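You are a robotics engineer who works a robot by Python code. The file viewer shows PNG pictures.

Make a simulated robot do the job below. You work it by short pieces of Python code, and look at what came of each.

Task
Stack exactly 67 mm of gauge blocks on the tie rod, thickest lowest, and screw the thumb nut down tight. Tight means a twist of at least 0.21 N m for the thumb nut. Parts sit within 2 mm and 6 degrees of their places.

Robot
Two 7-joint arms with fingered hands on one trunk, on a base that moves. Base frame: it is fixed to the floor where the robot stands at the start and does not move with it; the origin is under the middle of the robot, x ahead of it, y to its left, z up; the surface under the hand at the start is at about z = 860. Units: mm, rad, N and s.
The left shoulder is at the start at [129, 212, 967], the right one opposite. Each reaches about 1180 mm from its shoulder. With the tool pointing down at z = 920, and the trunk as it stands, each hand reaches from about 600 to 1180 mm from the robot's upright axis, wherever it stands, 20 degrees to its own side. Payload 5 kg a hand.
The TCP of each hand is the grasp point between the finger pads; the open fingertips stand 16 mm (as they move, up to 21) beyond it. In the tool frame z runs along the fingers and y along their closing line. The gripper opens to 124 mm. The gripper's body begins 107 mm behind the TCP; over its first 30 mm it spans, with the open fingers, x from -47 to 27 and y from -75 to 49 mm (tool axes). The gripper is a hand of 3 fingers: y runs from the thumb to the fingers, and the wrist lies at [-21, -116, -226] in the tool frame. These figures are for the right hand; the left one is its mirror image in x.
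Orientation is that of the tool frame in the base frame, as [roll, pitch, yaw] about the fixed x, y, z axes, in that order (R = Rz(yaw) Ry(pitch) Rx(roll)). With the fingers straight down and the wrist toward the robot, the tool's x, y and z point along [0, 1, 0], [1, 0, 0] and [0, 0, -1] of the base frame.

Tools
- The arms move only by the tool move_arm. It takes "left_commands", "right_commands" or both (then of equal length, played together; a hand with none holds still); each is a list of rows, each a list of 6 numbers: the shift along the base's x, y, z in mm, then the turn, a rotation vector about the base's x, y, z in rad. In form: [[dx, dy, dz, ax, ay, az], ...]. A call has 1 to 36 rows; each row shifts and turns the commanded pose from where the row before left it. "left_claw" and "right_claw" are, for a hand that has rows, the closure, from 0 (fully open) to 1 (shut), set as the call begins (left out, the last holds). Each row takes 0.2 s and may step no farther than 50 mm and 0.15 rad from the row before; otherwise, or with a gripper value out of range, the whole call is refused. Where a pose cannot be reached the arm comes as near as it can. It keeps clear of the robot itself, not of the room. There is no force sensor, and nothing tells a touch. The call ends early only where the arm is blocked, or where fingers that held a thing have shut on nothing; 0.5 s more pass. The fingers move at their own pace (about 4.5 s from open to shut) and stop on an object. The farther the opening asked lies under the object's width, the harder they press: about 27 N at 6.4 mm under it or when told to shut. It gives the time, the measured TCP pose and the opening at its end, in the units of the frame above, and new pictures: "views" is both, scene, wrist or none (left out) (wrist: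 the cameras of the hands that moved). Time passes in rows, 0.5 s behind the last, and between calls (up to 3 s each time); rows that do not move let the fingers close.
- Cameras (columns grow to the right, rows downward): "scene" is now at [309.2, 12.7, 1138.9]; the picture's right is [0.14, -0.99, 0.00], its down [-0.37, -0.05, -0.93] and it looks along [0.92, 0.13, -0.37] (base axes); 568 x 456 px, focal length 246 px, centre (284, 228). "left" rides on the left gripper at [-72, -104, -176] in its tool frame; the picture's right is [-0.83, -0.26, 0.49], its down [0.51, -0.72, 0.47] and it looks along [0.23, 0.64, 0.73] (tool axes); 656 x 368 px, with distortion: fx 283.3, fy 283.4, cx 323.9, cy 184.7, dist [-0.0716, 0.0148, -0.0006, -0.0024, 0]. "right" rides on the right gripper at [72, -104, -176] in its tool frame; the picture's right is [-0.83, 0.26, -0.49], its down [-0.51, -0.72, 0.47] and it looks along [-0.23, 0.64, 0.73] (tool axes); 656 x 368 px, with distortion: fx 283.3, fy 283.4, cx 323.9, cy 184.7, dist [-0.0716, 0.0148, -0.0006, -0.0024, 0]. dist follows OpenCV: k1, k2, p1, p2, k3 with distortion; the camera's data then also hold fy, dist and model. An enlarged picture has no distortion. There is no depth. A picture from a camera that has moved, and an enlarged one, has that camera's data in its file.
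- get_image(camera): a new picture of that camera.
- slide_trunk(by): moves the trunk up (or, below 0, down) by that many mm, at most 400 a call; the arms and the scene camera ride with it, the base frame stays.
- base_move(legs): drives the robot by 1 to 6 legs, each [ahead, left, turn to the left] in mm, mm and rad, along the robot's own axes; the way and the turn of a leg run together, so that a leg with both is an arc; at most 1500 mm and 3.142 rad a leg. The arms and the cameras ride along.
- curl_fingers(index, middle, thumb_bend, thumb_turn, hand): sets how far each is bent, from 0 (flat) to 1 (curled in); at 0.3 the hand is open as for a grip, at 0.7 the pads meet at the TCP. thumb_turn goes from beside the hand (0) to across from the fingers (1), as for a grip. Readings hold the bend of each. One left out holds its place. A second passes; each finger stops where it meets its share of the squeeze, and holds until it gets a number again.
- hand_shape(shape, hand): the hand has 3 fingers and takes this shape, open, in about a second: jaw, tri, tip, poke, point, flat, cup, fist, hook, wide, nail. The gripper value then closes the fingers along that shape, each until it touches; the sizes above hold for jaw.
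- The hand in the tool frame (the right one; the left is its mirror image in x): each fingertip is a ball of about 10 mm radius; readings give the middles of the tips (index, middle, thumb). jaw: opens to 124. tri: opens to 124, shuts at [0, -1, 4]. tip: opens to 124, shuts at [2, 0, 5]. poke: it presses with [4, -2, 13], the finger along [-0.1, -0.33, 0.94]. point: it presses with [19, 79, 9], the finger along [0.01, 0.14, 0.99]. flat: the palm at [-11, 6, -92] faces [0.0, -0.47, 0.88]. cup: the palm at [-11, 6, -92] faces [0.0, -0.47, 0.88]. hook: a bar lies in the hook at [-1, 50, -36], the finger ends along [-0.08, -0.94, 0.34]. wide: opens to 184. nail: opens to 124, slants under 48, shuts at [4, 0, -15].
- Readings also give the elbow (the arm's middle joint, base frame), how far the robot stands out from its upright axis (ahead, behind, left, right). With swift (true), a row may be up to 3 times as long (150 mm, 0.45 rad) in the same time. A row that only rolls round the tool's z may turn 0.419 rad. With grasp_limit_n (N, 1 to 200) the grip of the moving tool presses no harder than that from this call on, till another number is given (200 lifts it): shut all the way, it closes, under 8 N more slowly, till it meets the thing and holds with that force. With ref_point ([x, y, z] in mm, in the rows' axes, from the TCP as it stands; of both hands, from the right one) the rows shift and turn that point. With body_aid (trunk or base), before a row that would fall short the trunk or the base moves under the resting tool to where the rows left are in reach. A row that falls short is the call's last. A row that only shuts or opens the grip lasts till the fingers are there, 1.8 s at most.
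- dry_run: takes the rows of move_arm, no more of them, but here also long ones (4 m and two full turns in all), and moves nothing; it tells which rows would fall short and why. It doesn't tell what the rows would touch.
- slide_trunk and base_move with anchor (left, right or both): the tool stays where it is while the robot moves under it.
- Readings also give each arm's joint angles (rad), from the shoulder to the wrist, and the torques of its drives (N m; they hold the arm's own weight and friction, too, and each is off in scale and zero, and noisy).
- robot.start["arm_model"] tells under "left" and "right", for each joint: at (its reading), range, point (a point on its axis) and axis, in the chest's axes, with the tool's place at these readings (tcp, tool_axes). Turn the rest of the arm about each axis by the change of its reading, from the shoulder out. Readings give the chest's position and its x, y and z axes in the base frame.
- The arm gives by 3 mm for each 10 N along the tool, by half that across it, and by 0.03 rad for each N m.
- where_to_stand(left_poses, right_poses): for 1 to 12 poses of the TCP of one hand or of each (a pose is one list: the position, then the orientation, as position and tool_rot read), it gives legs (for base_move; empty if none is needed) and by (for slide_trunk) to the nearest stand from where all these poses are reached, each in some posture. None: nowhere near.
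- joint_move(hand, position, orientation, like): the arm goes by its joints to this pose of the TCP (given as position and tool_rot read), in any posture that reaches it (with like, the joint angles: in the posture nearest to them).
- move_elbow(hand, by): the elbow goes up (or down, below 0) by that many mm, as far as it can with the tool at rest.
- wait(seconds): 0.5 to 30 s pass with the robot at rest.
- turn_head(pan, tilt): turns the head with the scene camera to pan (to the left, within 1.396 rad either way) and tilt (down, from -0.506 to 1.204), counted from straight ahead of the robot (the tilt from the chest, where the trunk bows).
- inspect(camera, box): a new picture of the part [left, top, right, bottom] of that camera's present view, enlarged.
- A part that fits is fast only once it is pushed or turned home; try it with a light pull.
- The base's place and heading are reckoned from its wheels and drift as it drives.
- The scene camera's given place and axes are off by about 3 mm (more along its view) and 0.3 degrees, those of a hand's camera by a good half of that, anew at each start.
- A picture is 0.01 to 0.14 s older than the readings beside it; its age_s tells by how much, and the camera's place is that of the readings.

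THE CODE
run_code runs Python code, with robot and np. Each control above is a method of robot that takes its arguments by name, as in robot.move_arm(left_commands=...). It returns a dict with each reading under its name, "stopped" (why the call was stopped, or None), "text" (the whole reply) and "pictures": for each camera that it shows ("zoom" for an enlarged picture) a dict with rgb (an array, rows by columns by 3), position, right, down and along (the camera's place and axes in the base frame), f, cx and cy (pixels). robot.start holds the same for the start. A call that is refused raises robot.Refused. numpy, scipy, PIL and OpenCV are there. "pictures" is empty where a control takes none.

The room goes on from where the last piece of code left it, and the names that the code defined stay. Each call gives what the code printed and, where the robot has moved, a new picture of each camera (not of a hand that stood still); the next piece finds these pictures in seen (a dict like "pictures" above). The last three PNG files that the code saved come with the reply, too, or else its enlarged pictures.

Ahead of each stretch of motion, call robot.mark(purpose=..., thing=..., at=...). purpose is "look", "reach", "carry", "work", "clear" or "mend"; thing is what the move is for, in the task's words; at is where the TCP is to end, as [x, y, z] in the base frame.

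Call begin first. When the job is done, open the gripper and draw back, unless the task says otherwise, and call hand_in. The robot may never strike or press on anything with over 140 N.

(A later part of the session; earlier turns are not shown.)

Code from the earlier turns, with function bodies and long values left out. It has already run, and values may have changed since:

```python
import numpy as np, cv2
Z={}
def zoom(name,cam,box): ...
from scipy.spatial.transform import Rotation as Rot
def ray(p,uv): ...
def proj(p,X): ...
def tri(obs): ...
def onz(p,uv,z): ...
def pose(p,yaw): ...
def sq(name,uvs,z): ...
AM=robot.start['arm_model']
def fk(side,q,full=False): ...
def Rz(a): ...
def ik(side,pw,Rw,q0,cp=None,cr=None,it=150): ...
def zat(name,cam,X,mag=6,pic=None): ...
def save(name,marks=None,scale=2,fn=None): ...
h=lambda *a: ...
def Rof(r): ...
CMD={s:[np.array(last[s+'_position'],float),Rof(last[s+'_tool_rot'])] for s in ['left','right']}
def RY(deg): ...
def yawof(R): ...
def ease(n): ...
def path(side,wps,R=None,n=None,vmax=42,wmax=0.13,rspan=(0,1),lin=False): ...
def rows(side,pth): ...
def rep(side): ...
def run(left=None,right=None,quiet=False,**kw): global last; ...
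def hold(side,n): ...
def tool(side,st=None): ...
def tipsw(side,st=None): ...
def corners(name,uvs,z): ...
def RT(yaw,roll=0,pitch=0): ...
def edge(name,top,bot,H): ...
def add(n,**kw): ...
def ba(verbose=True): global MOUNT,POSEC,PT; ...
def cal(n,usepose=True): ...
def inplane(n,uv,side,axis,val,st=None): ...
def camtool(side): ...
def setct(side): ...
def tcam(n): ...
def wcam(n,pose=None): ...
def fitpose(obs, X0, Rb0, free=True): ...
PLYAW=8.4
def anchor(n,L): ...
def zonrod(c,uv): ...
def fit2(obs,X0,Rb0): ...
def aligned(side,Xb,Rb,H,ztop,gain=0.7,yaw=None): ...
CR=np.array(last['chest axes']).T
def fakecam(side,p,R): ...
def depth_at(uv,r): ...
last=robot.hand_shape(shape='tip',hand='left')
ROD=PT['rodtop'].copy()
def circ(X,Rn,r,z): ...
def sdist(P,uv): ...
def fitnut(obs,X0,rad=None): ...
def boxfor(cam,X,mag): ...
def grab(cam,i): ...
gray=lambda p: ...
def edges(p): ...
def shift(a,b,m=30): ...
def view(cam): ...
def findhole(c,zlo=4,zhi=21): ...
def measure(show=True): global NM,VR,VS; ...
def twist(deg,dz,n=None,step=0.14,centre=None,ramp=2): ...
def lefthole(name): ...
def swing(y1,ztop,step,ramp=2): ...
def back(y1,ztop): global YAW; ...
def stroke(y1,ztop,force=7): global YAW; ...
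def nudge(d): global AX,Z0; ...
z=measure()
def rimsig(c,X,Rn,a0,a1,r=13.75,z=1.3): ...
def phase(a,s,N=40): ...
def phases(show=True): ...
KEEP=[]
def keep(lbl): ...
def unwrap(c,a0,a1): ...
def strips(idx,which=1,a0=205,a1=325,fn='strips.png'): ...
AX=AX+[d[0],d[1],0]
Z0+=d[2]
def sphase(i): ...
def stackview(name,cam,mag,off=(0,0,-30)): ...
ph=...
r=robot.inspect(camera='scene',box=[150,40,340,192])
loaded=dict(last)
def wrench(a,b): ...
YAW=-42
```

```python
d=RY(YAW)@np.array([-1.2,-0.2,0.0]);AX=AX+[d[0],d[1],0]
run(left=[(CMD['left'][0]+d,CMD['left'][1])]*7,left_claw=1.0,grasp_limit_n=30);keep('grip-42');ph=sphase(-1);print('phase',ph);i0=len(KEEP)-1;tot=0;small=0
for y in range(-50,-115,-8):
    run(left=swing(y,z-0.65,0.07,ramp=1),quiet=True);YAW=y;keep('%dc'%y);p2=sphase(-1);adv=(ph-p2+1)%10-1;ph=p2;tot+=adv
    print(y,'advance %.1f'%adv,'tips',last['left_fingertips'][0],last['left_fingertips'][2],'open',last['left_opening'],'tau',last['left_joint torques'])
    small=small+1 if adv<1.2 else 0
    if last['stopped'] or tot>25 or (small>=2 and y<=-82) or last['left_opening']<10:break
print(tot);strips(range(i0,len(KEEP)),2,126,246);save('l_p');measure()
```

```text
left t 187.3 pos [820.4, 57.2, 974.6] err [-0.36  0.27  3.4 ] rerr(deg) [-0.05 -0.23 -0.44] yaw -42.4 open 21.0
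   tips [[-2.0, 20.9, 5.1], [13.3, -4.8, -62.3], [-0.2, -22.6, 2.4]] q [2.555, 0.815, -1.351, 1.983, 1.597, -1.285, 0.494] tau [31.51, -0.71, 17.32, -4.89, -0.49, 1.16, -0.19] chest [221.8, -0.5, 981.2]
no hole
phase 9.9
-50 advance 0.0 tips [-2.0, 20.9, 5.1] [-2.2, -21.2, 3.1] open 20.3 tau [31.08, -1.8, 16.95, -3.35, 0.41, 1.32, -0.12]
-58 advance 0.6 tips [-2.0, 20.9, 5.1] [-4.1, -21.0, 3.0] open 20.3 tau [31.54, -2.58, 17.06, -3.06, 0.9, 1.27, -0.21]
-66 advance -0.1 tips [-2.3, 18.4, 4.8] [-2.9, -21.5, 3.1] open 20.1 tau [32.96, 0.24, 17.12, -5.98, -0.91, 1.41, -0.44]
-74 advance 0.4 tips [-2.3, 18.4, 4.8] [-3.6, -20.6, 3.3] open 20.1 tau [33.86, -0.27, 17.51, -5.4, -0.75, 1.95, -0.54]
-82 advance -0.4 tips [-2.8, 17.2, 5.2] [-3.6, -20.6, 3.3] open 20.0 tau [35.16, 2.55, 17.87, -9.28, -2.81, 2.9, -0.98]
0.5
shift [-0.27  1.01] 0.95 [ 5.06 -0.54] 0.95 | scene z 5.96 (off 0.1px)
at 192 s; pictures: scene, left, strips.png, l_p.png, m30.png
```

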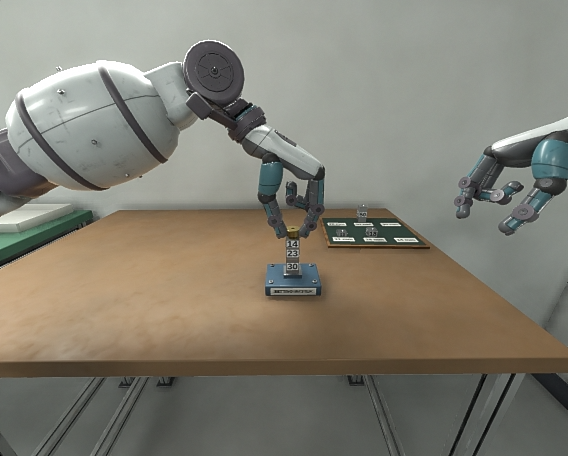

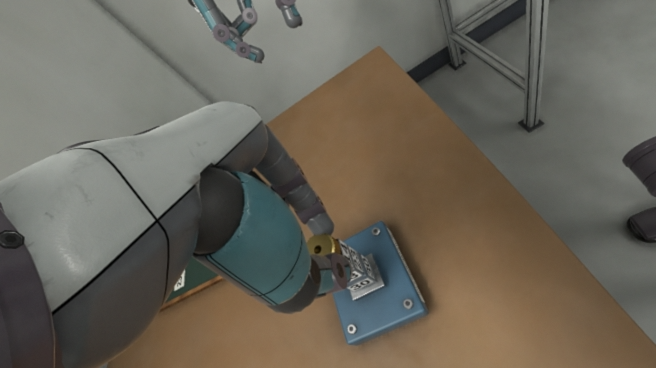

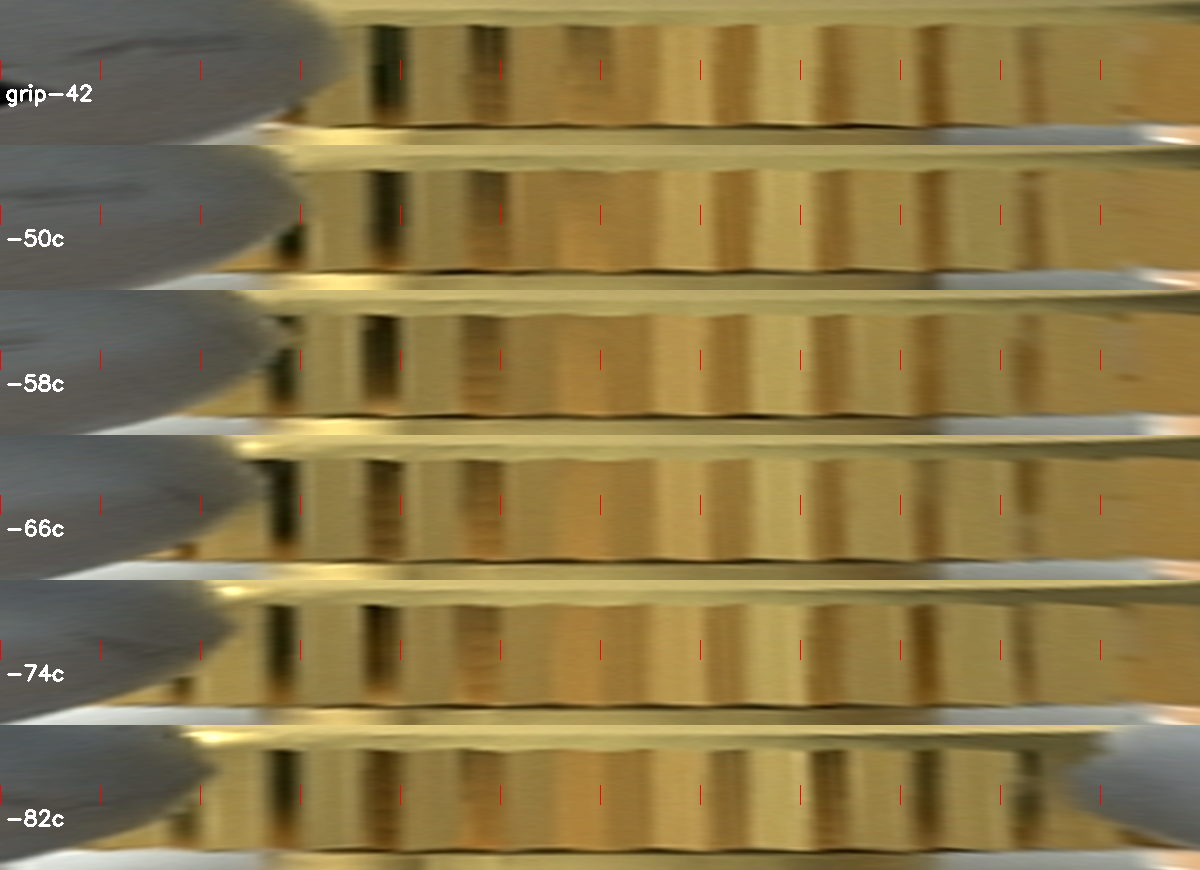

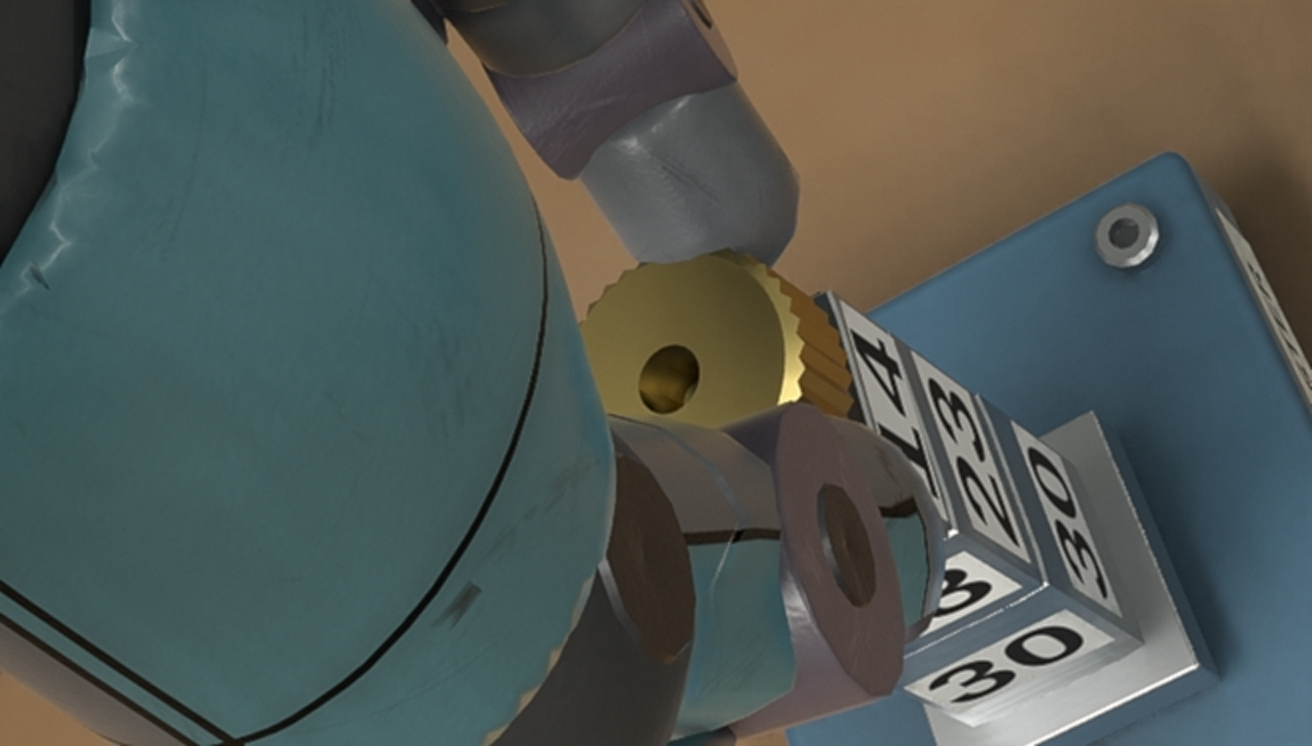

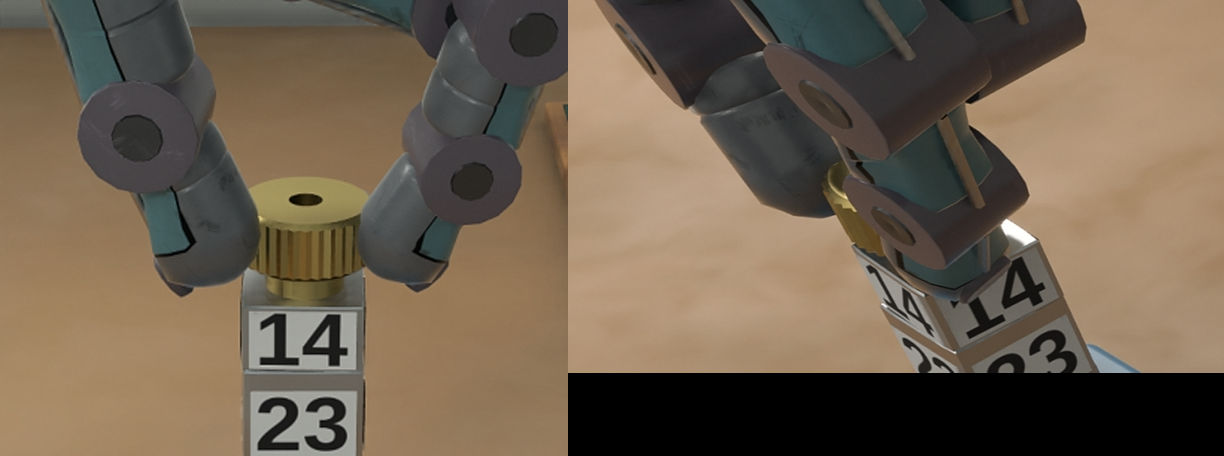

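```python
run(left=hold('left',1),left_claw=0.61);keep('open-82');print('phase',sphase(-1))
D=[('free',[2.782,0.522,-1.56,1.918,1.482,-2.009,2.053],[32.61,0.56,15.99,-6.62,-1.08,-0.35,-0.14]),
('free',[2.77,0.527,-1.564,1.923,1.477,-2.004,2.054],[32.93,0.58,15.75,-6.88,-1.28,-0.43,-0.12]),
('free',[2.765,0.527,-1.566,1.929,1.473,-2.002,2.059],[33.47,0.31,15.91,-6.8,-1.21,-0.42,-0.16]),
('run',[2.52,0.81,-1.318,1.925,1.723,-1.271,0.218],[31.38,-2.06,16.56,-2.63,0.61,0.83,0.03]),
('run',[2.765,0.398,-1.782,1.382,2.519,-2.011,-2.143],[37.58,0.81,15.29,-5.74,1.05,-0.55,-0.18]),
('open',[2.824,0.483,-1.656,1.89,1.557,-2.018,2.234],[33.5,0.13,15.12,-7.39,-1.12,-0.68,-0.18]),
('run',[2.845,0.358,-1.909,1.375,2.562,-2.011,-2.292],[37.98,-0.43,14.67,-6.17,1.25,-0.59,-0.26]),
('open',[2.787,0.506,-1.611,1.916,1.501,-2.009,2.15],[33.92,-0.28,15.44,-6.93,-1.2,-0.61,-0.21]),
('run',[2.848,0.36,-1.908,1.379,2.562,-2.007,-2.285],[40.48,0.39,16.34,-7.35,1.34,-1.01,-0.22]),
('open',[2.784,0.506,-1.604,1.913,1.501,-2.012,2.147],[33.47,-0.45,15.39,-7.07,-1.16,-0.6,-0.17]),
('run',[2.843,0.358,-1.906,1.375,2.56,-2.012,-2.29],[38.27,0.37,16.18,-7.28,1.63,-0.34,-0.33]),
('open',[2.784,0.504,-1.606,1.915,1.503,-2.016,2.154],[33.7,-0.18,15.23,-7.17,-1.17,-0.59,-0.2]),
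('run',[2.845,0.358,-1.909,1.375,2.56,-2.011,-2.292],[37.77,1.79,14.77,-7.1,0.85,-0.95,-0.24]),
('open',[2.791,0.525,-1.607,1.937,1.475,-1.967,2.072],[32.73,-0.21,15.59,-7.02,-1.1,-0.4,-0.22])]
for i,k in enumerate(KEEP):
    kind='open' if k[0].startswith('open') else ('run' if i<=10 or k[0]=='grip-42' else 'T'+k[0])
    D.append((kind,k[4]['left_joint angles'],k[4]['left_joint torques']))
def linkR(q):
    m=AM['left'];R=np.eye(3);o=[]
    for i in range(7):
        a=np.array(m['axis'][i]);R=R@Rot.from_rotvec(a/np.linalg.norm(a)*(q[i]-m['at'][i])).as_matrix();o.append(R)
    return o
def estimate(D):
    up=CR.T@[0,0,1.];sg=np.array([.45,.45,.4,.35,.08,.09,.05]);nG=21+7+7;n=nG+6*len(D);A=[];y=[]
    for k,(kind,q,t) in enumerate(D):
        p,R,pp,ax=fk('left',q,True);Rl=linkR(q);M=np.zeros((7,n))
        for i in range(7):
            for j in range(i,7):
                M[i,3*j:3*j+3]=np.cross(up,ax[i])@Rl[j];M[i,21+j]=ax[i]@np.cross(pp[j]-pp[i],up)/1000
            M[i,28+i]=1;M[i,nG+6*k:nG+6*k+6]=np.r_[np.cross(ax[i],p+R@[-1.5,0,4]-pp[i])@R/1000,ax[i]@R]
        A.append(M/sg[:,None]);y.append(np.array(t)/sg)
        pr={'open':[.01]*3+[.001]*3,'free':[.3,.3,.8,.002,.002,.002],'run':[6,6,6,.08,.02,.015]}.get(kind,[12,12,8,.1,.03,2])
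        M=np.zeros((6,n));M[:,nG+6*k:nG+6*k+6]=np.diag(1/np.array(pr));A.append(M);y.append(np.zeros(6))
    M=np.zeros((nG,n));M[:,:nG]=np.diag([1/3]*21+[1/40]*7+[1]*4+[4]*3);A.append(M);y.append(np.zeros(nG))
    A=np.vstack(A);y=np.concatenate(y);x=np.linalg.lstsq(A,y,rcond=None)[0];C=np.linalg.inv(A.T@A)
    print('chi2/dof',((A@x-y)**2).sum()/(len(y)-n))
    for k,(kind,_,_) in enumerate(D):
        if kind[0]=='T':print(kind,'F(tool)',x[nG+6*k:nG+6*k+3],'twist %.2f +- %.2f'%(x[nG+6*k+5],np.sqrt(C[nG+6*k+5,nG+6*k+5])))
estimate(D)
```

```text
left t 193.5 pos [820.3, 54.7, 975.4] err [-0.66 -1.26  4.2 ] rerr(deg) [-0.31 -0.1  -0.15] yaw -82.2 open 48.4
   tips [[-1.0, 33.9, 4.9], [12.9, -3.3, -56.8], [-1.0, -34.6, 4.3]] q [2.433, 0.757, -1.234, 1.789, 1.977, -1.344, -0.33] tau [34.76, -0.11, 16.98, -2.93, 0.46, 1.27, -0.16] chest [221.8, 0.0, 980.9]
phase 9.8
chi2/dof 0.46190804627945403
T-95b F(tool) [-0.83  0.46 -0.42] twist 0.20 +- 0.06
T-103b F(tool) [-0.38  0.28 -0.05] twist 0.15 +- 0.06
T-111b F(tool) [ 0.12 -0.19 -0.38] twist 0.25 +- 0.06
T-119b F(tool) [-0.17 -0.85 -0.31] twist 0.25 +- 0.06
T-127b F(tool) [-0.03 -0.6  -0.11] twist 0.28 +- 0.06
T-135b F(tool) [ 6.05 -0.74 -0.73] twist 0.16 +- 0.06
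T-50c F(tool) [-2.52 -1.22  0.56] twist 0.04 +- 0.06
T-58c F(tool) [-3.45 -0.84  0.65] twist 0.21 +- 0.06
T-66c F(tool) [ 4.    0.08 -0.3 ] twist 0.10 +- 0.06
T-74c F(tool) [ 4.52  1.66 -0.66] twist 0.24 +- 0.06
T-82c F(tool) [14.42  1.26 -1.97] twist 0.23 +- 0.06
at 193 s; pictures: scene, left, 690_zoom.png, 691_zoom.png, 693_zoom.png
```

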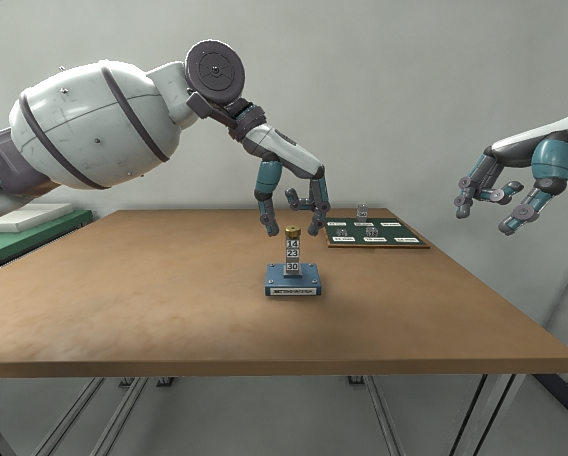

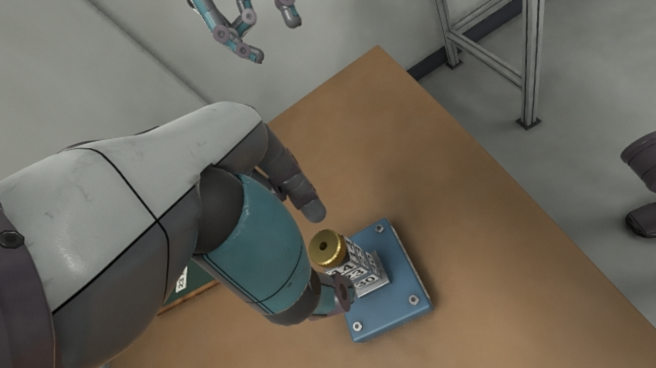

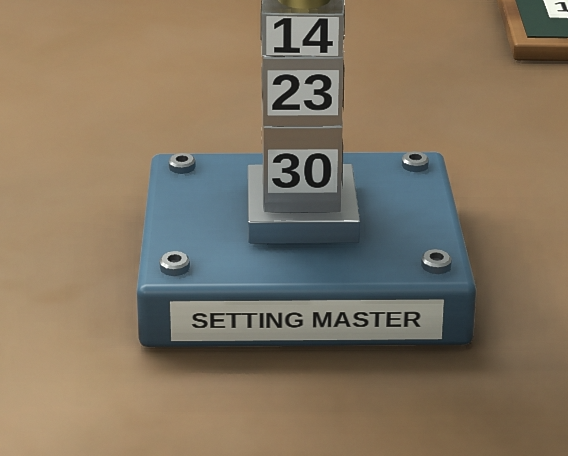

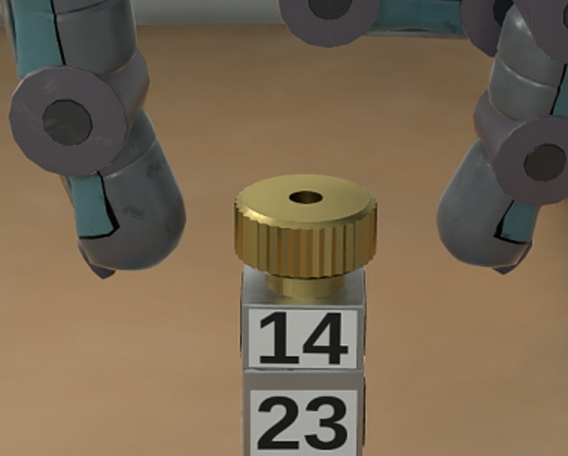

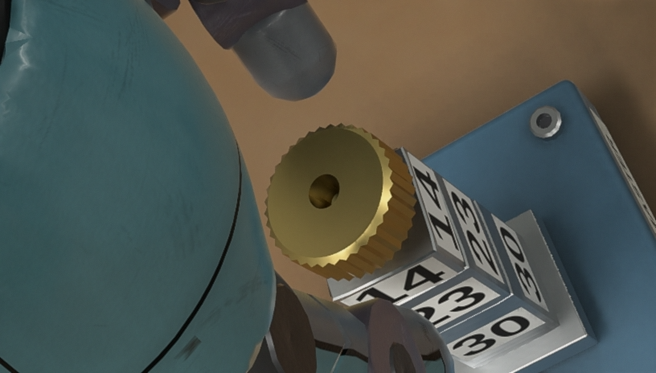

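```python
robot.mark(purpose='reach',thing='thumb nut',at=[float(x) for x in CMD['left'][0]])
P0=CMD['left'][0].copy();print(lefthole('l_p'))
run(left=path('left',[P0+[0,0,29]],RY(-66),n=4),left_claw=0.3);YAW=-66
last=robot.hand_shape(shape='tri',hand='left');rep('left')
run(left=path('left',[P0+[0,1.0,4]],RY(-38),n=12),left_claw=0.6);YAW=-38
keep('open-38tri');print('phase',sphase(-1));measure();save('l_p')
print((tipsw('left')-(ROD+[0,0,6.3]))@RY(YAW),lefthole('l_p'))
```

```text
[-1.18 -0.51 -2.2 ]
left t 194.6 pos [819.2, 55.5, 1004.4] err [-1.76 -0.46  4.2 ] rerr(deg) [ 0.01  0.19 -0.11] yaw -66.1 open 87.7
   tips [[-0.5, 52.3, 5.0], [12.9, -3.3, -56.8], [0.2, -53.8, 4.5]] q [2.524, 0.782, -1.276, 1.838, 1.871, -1.307, -0.016] tau [33.51, -1.38, 17.3, -4.11, 0.07, 1.36, -0.12] chest [221.7, 0.0, 980.9]
left t 195.5 pos [819.2, 55.4, 1004.5] err [-1.76 -0.56  4.3 ] rerr(deg) [-0.23  0.15 -0.11] yaw -66.1 open 114.0
   tips [[-11.8, 70.8, 3.9], [13.4, 67.8, 5.2], [0.3, -72.0, 1.9]] q [2.522, 0.782, -1.276, 1.838, 1.871, -1.307, -0.017] tau [32.91, -1.2, 16.92, -4.41, 0.13, 1.53, -0.19] chest [221.7, 0.0, 980.9]
left t 198.4 pos [819.3, 56.3, 980.2] err [-1.66 -0.66  5.  ] rerr(deg) [-0.22 -0.38 -0.15] yaw -38.1 open 48.3
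   tips [[-11.2, 34.1, 5.2], [12.0, 34.6, 5.1], [-0.5, -35.9, 3.6]] q [2.595, 0.815, -1.384, 1.995, 1.571, -1.292, 0.583] tau [30.68, -1.36, 16.72, -5.23, -0.66, 1.39, -0.18] chest [221.6, 0.0, 980.7]
phase 9.8
shift [-0.2   0.27] 0.97 [0.03 0.21] 0.99 | scene z 6.56 (off 0.2px) | right z 6.56 (off 0.2px) | top-rod [-0.03 -0.    6.53]
[[-10.6   34.3    0.79]
 [ 12.6   34.86   0.66]
 [  0.28 -35.68  -0.29]] [-2.99 -1.81 -2.2 ]
at 198 s; pictures: scene, left, m31.png, l_p.png
```

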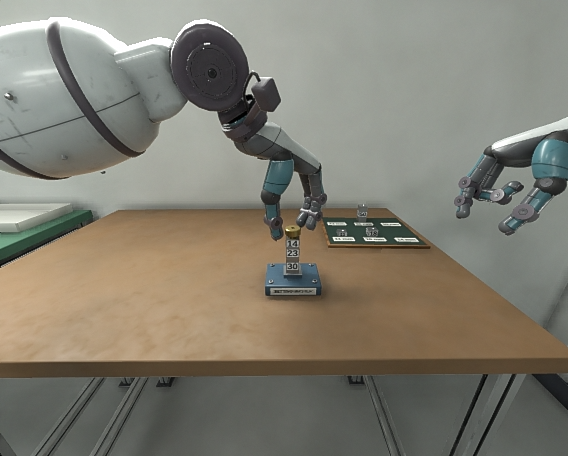

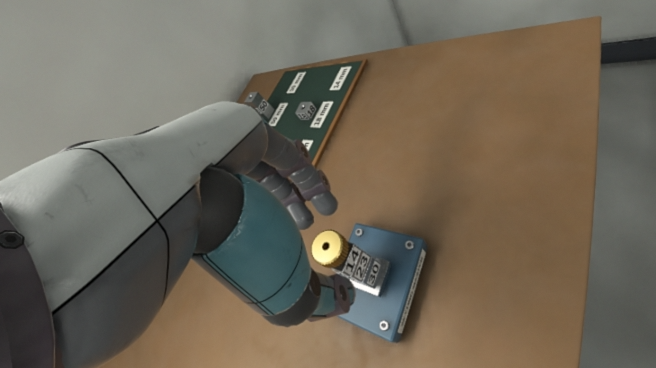

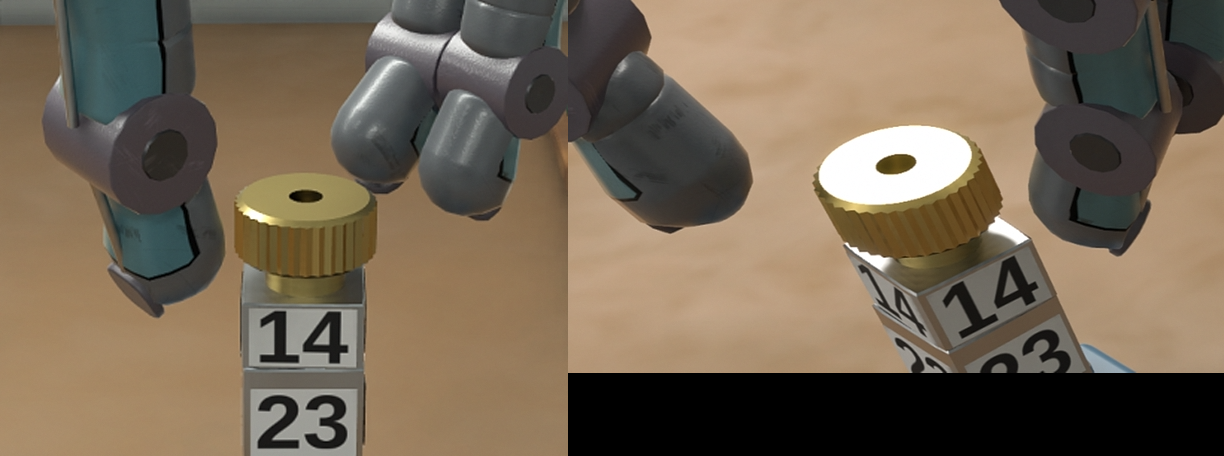

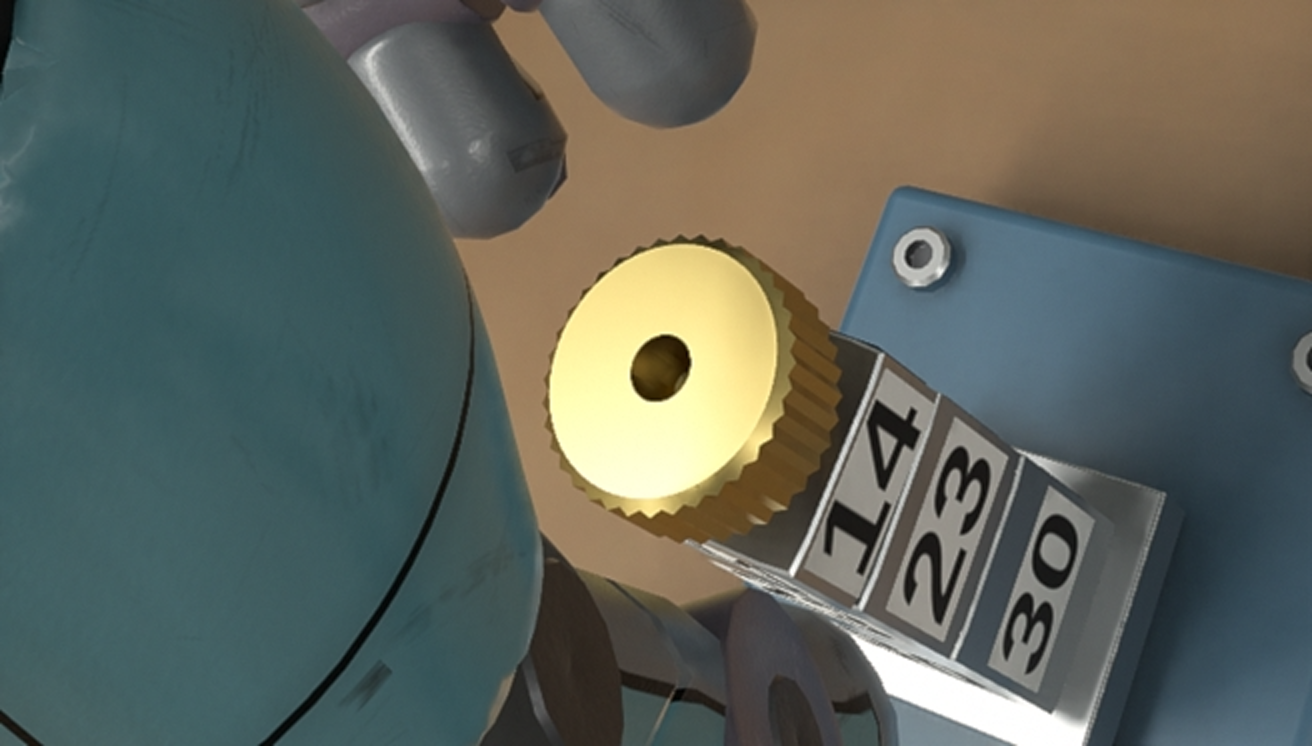

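```python
robot.mark(purpose='work',thing='thumb nut',at=[819,56,976])
run(left=[(CMD['left'][0]+RY(YAW)@np.array([-0.8,-0.9,4.2]),CMD['left'][1])]*8,left_claw=1.0,grasp_limit_n=30)
NV=np.array([0.1,1.3,0]);AX=CMD['left'][0]+CMD['left'][1]@NV;ZT_=AX[2]-Z0
keep('tri-38');ph=sphase(-1);print('phase',ph);i0=len(KEEP)-1;tot=0;small=0
if last['left_opening']>10:
  for y in range(-46,-104,-8):
    run(left=swing(y,ZT_,0.07,ramp=1),quiet=True);YAW=y;keep('%dd'%y);p2=sphase(-1);adv=(ph-p2+1)%10-1;ph=p2;tot+=adv
    print(y,'advance %.1f'%adv,'tips',last['left_fingertips'],'open',last['left_opening'],'tau',last['left_joint torques'])
    small=small+1 if adv<1.2 else 0
    if last['stopped'] or tot>17 or (small>=2 and y<=-70) or last['left_opening']<8:break
print(tot);strips(range(i0,len(KEEP)),2,126,246);save('l_p');measure()
D2=D+[('open' if k[0].startswith('open') else 'T'+k[0],k[4]['left_joint angles'],k[4]['left_joint torques']) for k in KEEP[i0-1:]];estimate(D2)
```

```text
left t 200.2 pos [817.4, 57.2, 974.5] err [-2.36  0.32  3.5 ] rerr(deg) [-0.15 -0.29 -0.09] yaw -38.1 open 18.9
   tips [[-12.6, 16.5, 4.5], [12.6, 18.4, 4.1], [-0.3, -18.2, 3.6]] q [2.588, 0.819, -1.386, 2.004, 1.566, -1.288, 0.586] tau [31.52, -1.6, 17.46, -6.1, -1.08, 1.99, -0.11] chest [221.6, 0.2, 980.7]
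phase 9.5
-46 advance 0.1 tips [[-12.6, 16.5, 4.5], [13.6, 17.2, 4.2], [-2.6, -19.9, 3.0]] open 18.0 tau [31.96, -3.03, 17.84, -5.18, -0.48, 2.22, -0.12]
-54 advance 0.3 tips [[-12.1, 18.8, 5.9], [13.5, 15.9, 4.1], [-4.3, -20.3, 2.1]] open 17.6 tau [31.71, -3.56, 17.24, -4.05, 0.15, 2.05, -0.27]
-62 advance 0.4 tips [[-13.2, 19.3, 5.7], [13.5, 15.9, 4.1], [-4.1, -19.4, 2.9]] open 17.4 tau [32.89, -3.85, 17.94, -2.91, 0.8, 2.23, -0.22]
-70 advance 3.1 tips [[-13.2, 19.3, 5.7], [13.7, 15.8, 4.3], [-2.9, -18.4, 2.8]] open 16.7 tau [32.96, -5.19, 17.77, -0.64, 1.7, 2.23, -0.19]
-78 advance 1.3 tips [[-12.4, 17.5, 5.3], [13.3, 11.4, 3.1], [13.4, -11.3, 0.2]] open 12.7 tau [34.14, -2.98, 17.92, 2.2, 3.6, -0.14, 0.18]
-86 advance 0.1 tips [[-12.7, 19.2, 5.2], [12.7, 9.9, 2.2], [8.2, -14.6, 1.6]] open 11.1 tau [33.64, -3.1, 16.1, 4.28, 4.13, -1.35, 0.43]
-94 advance -0.1 tips [[-13.4, 20.2, 6.6], [13.5, 6.6, 0.9], [8.2, -14.6, 1.6]] open 11.2 tau [34.6, -2.77, 15.98, 4.58, 4.41, -1.59, 0.33]
5.2
shift [-0.41  0.67] 0.94 [-7.36 -0.03] 0.94 | scene z 6.66 (off 0.3px)
chi2/dof 0.46036228074597035
T-95b F(tool) [-0.91  0.35 -0.41] twist 0.20 +- 0.06
T-103b F(tool) [-0.46  0.18 -0.05] twist 0.15 +- 0.06
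T-111b F(tool) [ 0.04 -0.29 -0.39] twist 0.25 +- 0.06
T-119b F(tool) [-0.26 -0.94 -0.33] twist 0.26 +- 0.06
T-127b F(tool) [-0.1  -0.69 -0.14] twist 0.29 +- 0.06
T-135b F(tool) [ 5.99 -0.82 -0.77] twist 0.16 +- 0.06
T-50c F(tool) [-2.55 -1.32  0.6 ] twist 0.03 +- 0.06
T-58c F(tool) [-3.48 -0.94  0.68] twist 0.21 +- 0.06
T-66c F(tool) [ 3.94 -0.02 -0.27] twist 0.10 +- 0.06
T-74c F(tool) [ 4.46  1.55 -0.63] twist 0.24 +- 0.06
T-82c F(tool) [14.34  1.15 -1.95] twist 0.24 +- 0.06
Ttri-38 F(tool) [ 0.15  2.89 -1.06] twist -0.01 +- 0.06
T-46d F(tool) [-1.06  2.86 -1.14] twist 0.08 +- 0.06
T-54d F(tool) [-1.78  2.47  0.25] twist 0.27 +- 0.06
T-62d F(tool) [-3.13  2.79 -0.82] twist 0.31 +- 0.06
T-70d F(tool) [-5.55  4.31  0.27] twist 0.42 +- 0.06
T-78d F(tool) [-13.22  -2.73  -0.47] twist 0.25 +- 0.06
T-86d F(tool) [-16.97  -2.15   2.53] twist 0.13 +- 0.06
T-94d F(tool) [-17.55  -0.11   2.18] twist 0.35 +- 0.06
at 207 s; pictures: scene, left, strips.png, l_p.png, m32.png
```

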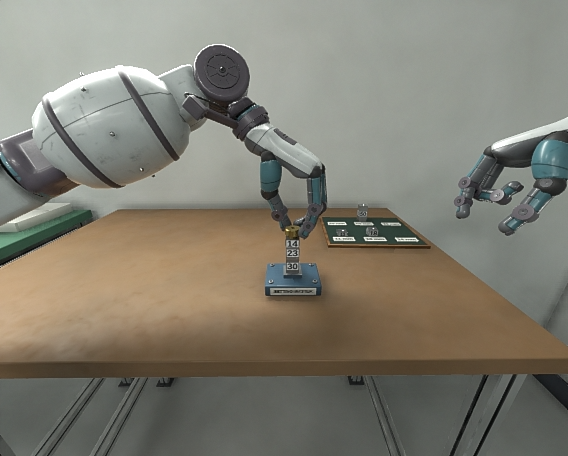

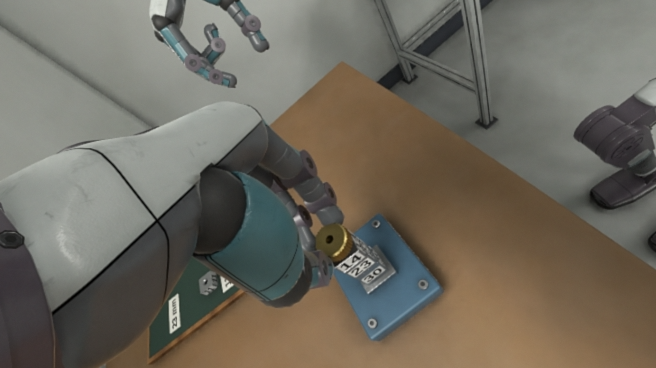

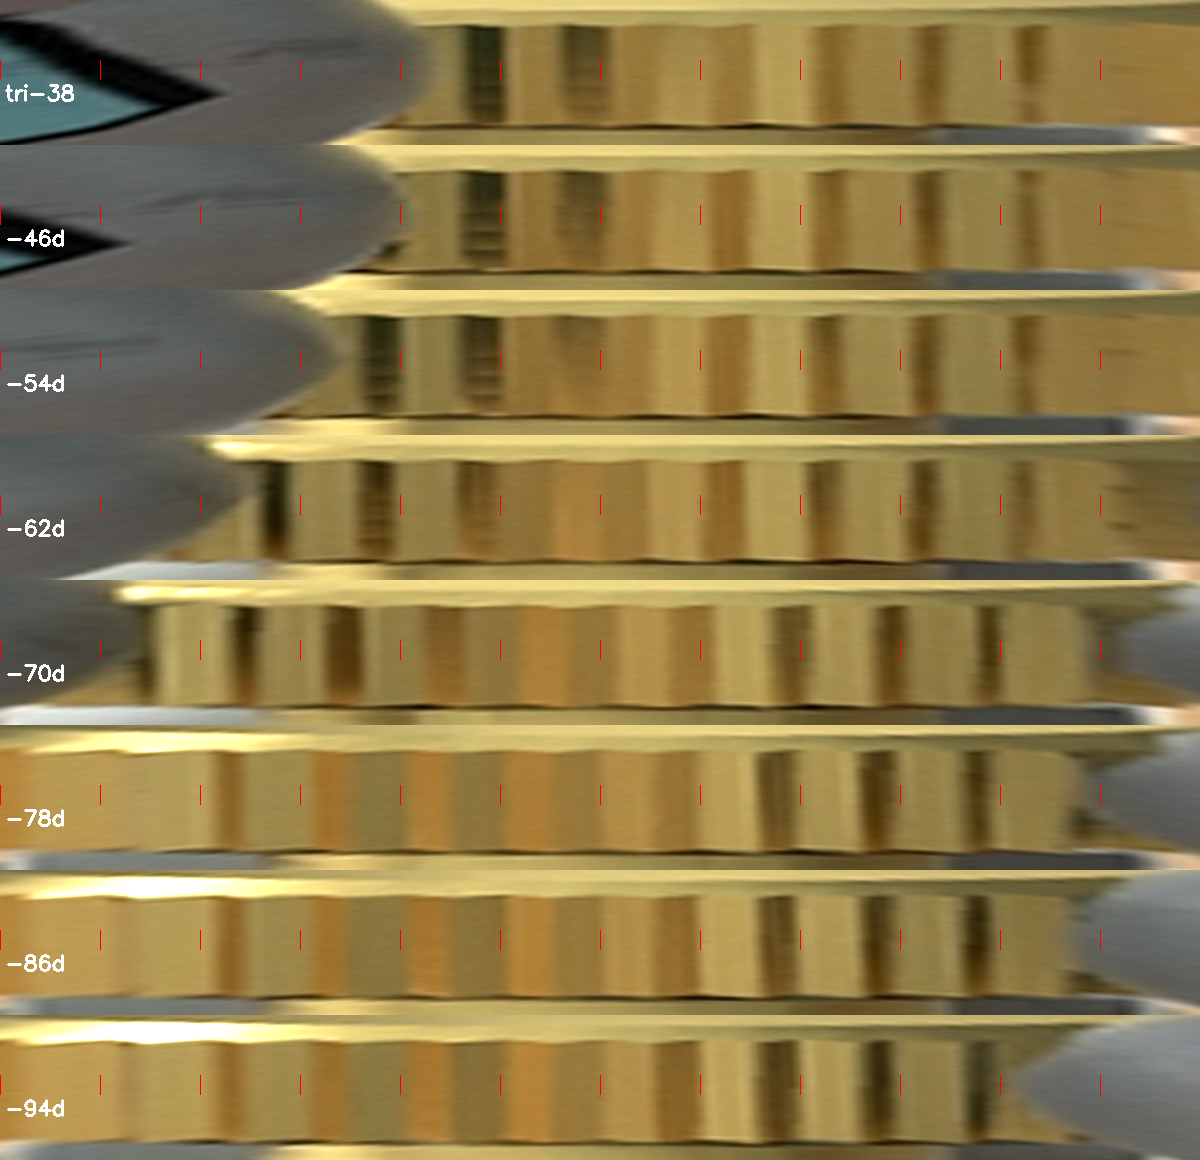

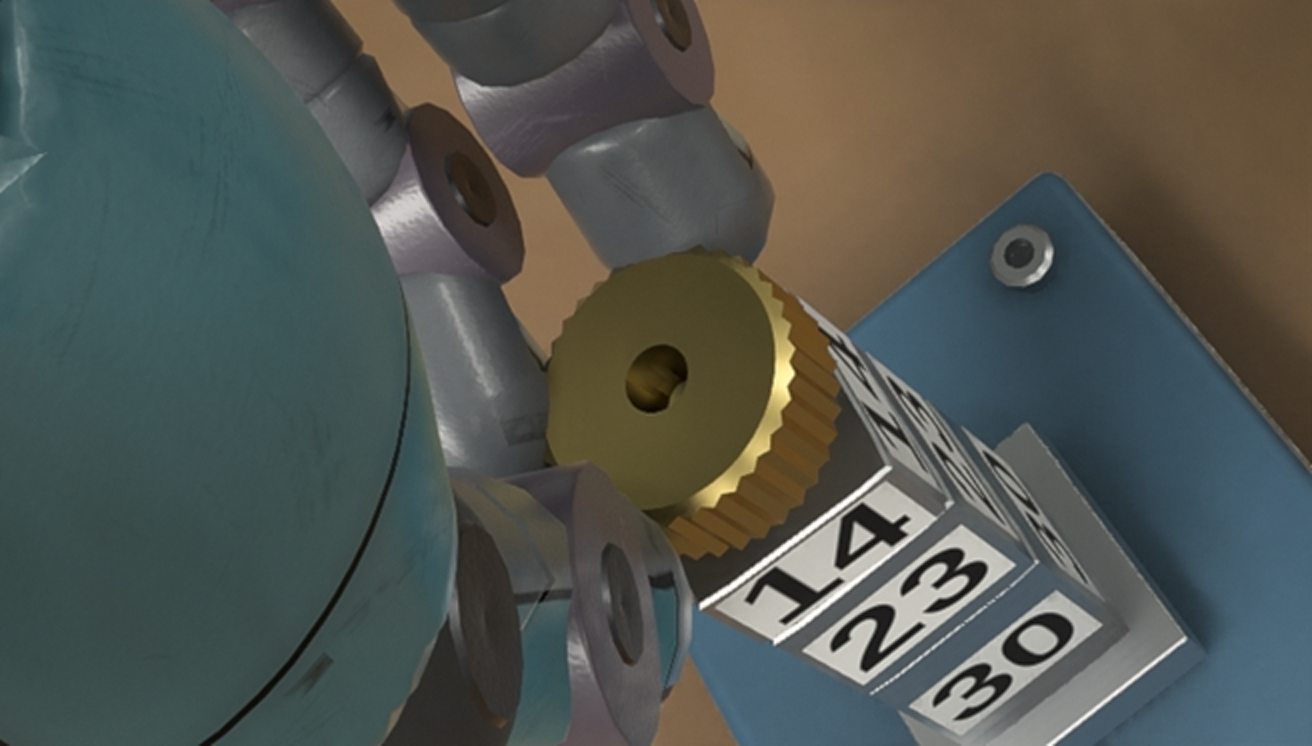

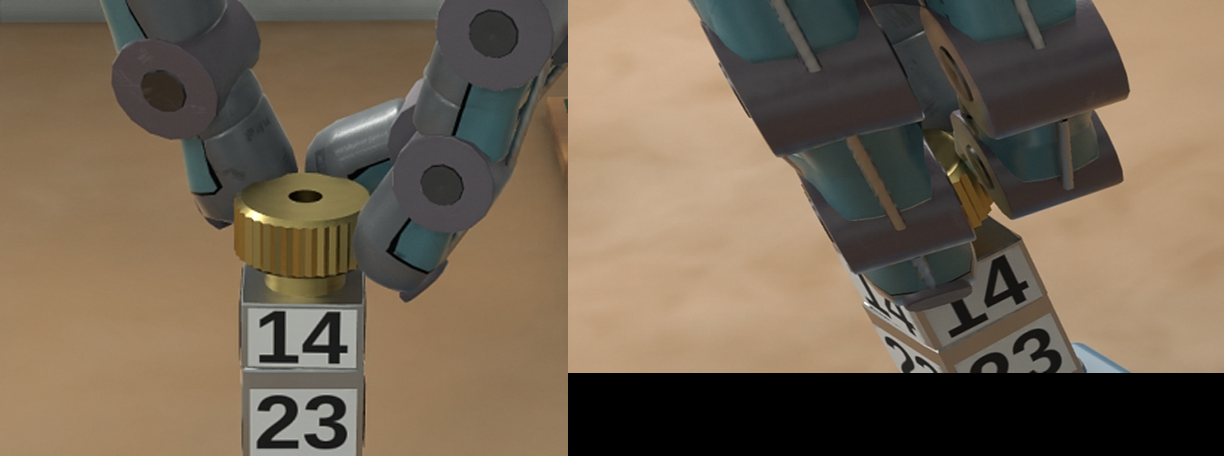

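```python
ph0=sphase(-1)
robot.mark(purpose='clear',thing='thumb nut',at=[790,260,1100])
run(left=hold('left',1),left_claw=0.5)
pth=path('left',[CMD['left'][0]+[0,0,95],[790,260,1100]],RY(-45),rspan=(0.25,1))
t=robot.dry_run(left_commands=rows('left',pth))['text'];print(t)
if t.startswith('every') and last['left_opening']>45:
    run(left=pth,left_claw=0.0)
KEEP.append(('final',view('right'),view('scene'),None,None));print('phase',ph0,sphase(-1));strips([-2,-1],2,126,246)
measure(False)
c1=stackview('s_fin','scene',6,(0,0,-38));save('s_fin')
c2=stackview('r_fin','right',5,(0,0,-36));save('r_fin')
```

```text
left t 208.6 pos [817.9, 55.6, 974.5] err [-2.94 -1.86  3.5 ] rerr(deg) [-0.45 -0.26 -0.07] yaw -94.1 open 61.4
   tips [[-12.9, 41.0, 5.1], [12.7, 40.2, 4.4], [-0.4, -42.2, 2.0]] q [2.416, 0.723, -1.218, 1.721, 2.075, -1.422, -0.552] tau [35.67, 0.36, 16.89, -2.57, 0.68, 1.13, -0.18] chest [222.2, -0.0, 980.4]
every row is in reach
left fingertips at the last pose, as now bent (base frame): [[808.0, 221.0, 1099.0], [825.0, 239.0, 1099.0], [759.0, 289.0, 1101.0]]
left t 211.9 pos [788.2, 257.8, 1103.2] err [-1.8 -2.2  3.2] rerr(deg) [-0.15  0.1  -0.08] yaw -45.1 open 121.5
   tips [[-12.5, 71.2, 4.5], [12.2, 72.2, 4.8], [-0.2, -72.2, 1.3]] q [2.632, 1.07, -1.166, 1.822, 1.883, -1.538, 0.099] tau [26.72, -5.74, 14.59, -5.08, -0.08, 1.39, -0.2] chest [221.9, -0.3, 981.0]
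phase 4.3 4.7
shift [0.36 4.08] 0.96 [0.39 0.2 ] 0.98 | scene z 6.16 (off 0.2px) | right z 6.46 (off 0.2px) | top-rod [-0.05  0.04  6.34]
at 212 s; pictures: scene, left, strips.png, s_fin.png, r_fin.png
```

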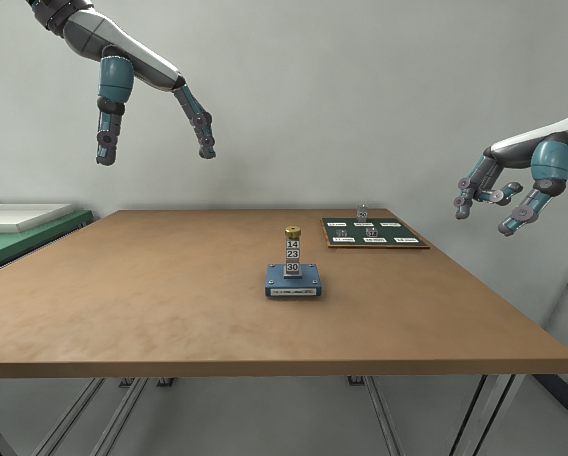

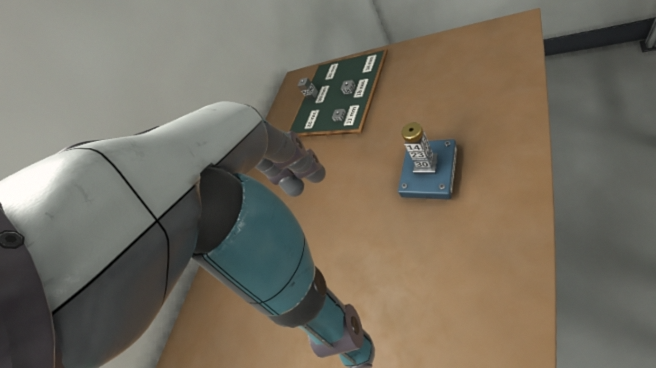

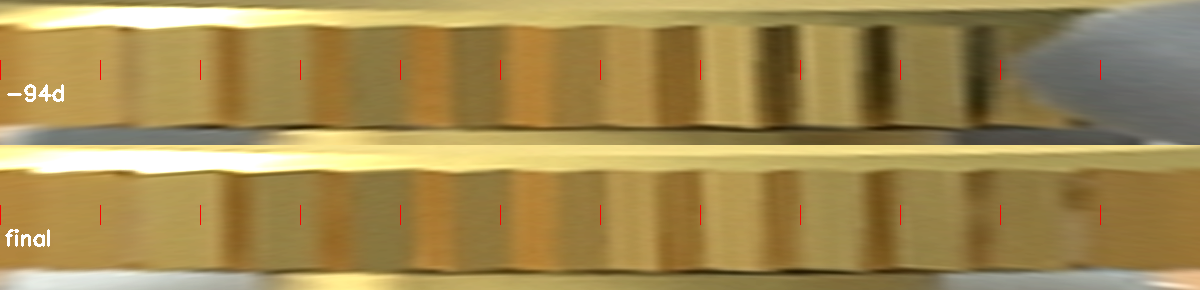

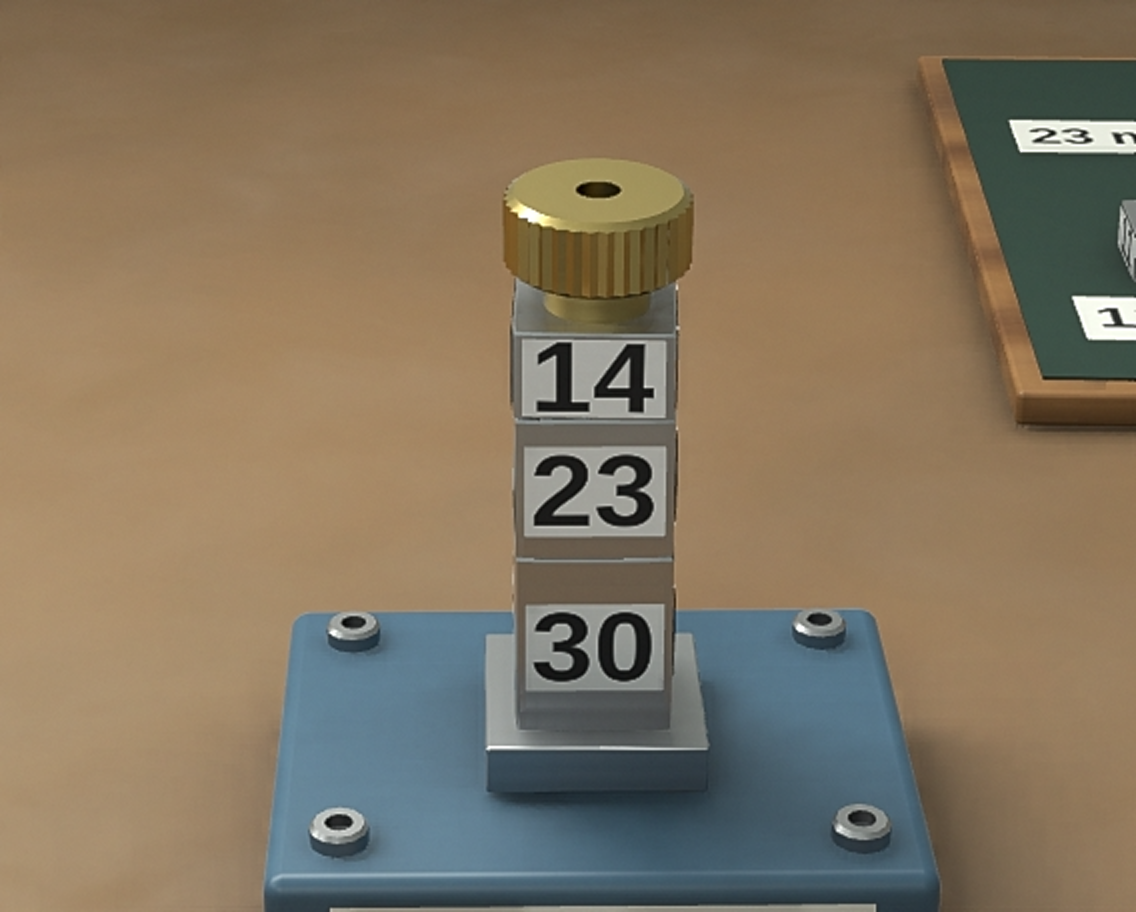

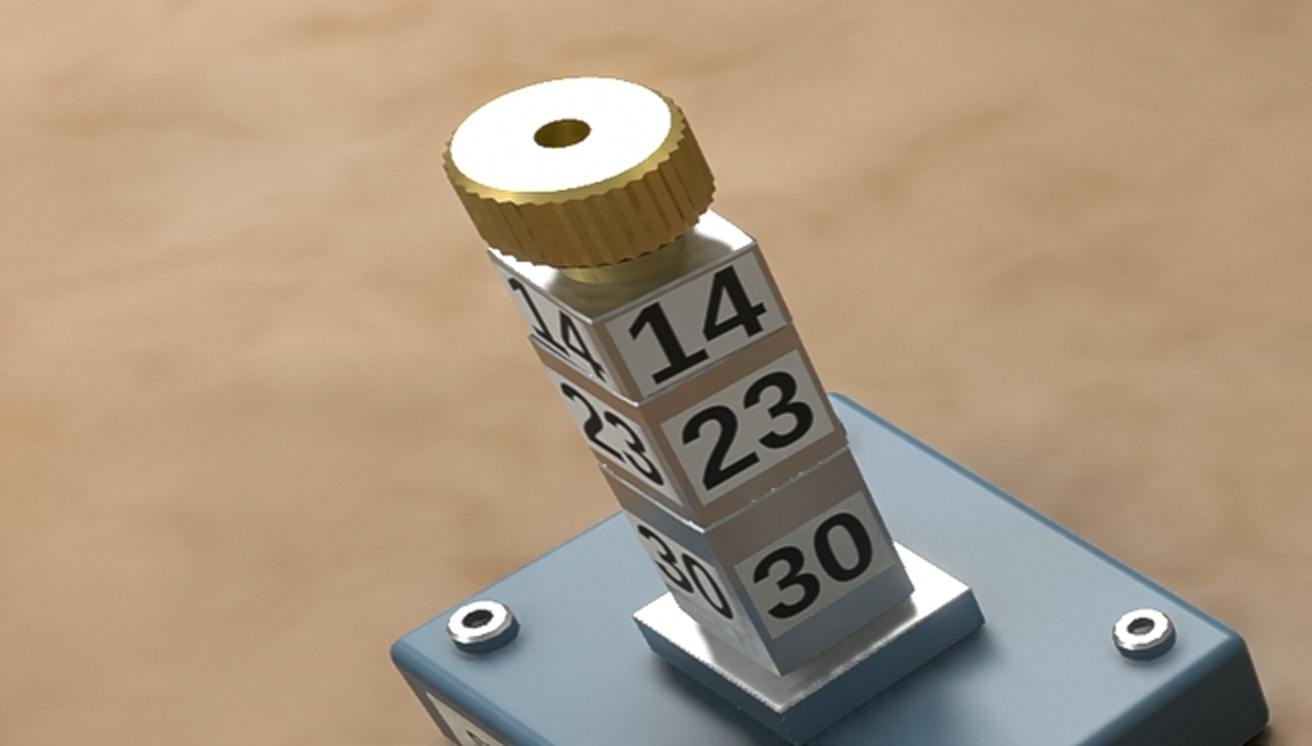

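```python
w=11.8
print('14');a,_=fit2([(c1,[((w,-w,0),(513,331)),((-w,-w,0),(676,333)),((w,-w,14),(515,419)),((-w,-w,14),(674,421))]),(c2,[((-w,-w,0),(592,322)),((-w,w,0),(757,241)),((w,-w,0),(487,253)),((-w,w,14),(793,321))])],ROD+[0,0,-11.7],RY(PLYAW))
print('23');fit2([(c1,[((w,-w,0),(515,422)),((-w,-w,0),(675,423)),((w,-w,23),(516,558)),((-w,-w,23),(673,559))]),(c2,[((-w,-w,0),(638,404)),((-w,w,0),(791,324)),((w,-w,0),(528,337)),((-w,w,23),(848,443))])],ROD+[0,0,-25.7],RY(PLYAW))
print('30');fit2([(c1,[((w,-w,0),(516,561)),((-w,-w,0),(673,561)),((w,-w,30),(518,729)),((-w,-w,30),(670,728))]),(c2,[((-w,-w,0),(704,530)),((-w,w,0),(847,446)),((-w,-w,30),(781,674)),((-w,w,30),(914,590))])],ROD+[0,0,-48.7],RY(PLYAW))
pl=tri([(c1,h(708,746)),(c2,h(781,712))])[0];print('stack height',a[2]-pl[2])
zat('s_trayF','scene',[1110,-95,895],6);Z['tmp']=cal('s_trayF');save('tmp',[PT[k] for k in('b11','b18','b50')])
```

```text
14
top-rod [  0.37   0.3  -11.58] rot(deg) [-0.47 -0.23 -2.33] rms 1.52
23
top-rod [ -0.13   0.44 -25.57] rot(deg) [ 0.13 -0.19 -0.28] rms 1.74
30
top-rod [ -0.6    0.38 -48.09] rot(deg) [ 0.3  -0.27  0.58] rms 1.86
stack height 66.78047161803522
at 212 s; pictures: tmp.png
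```

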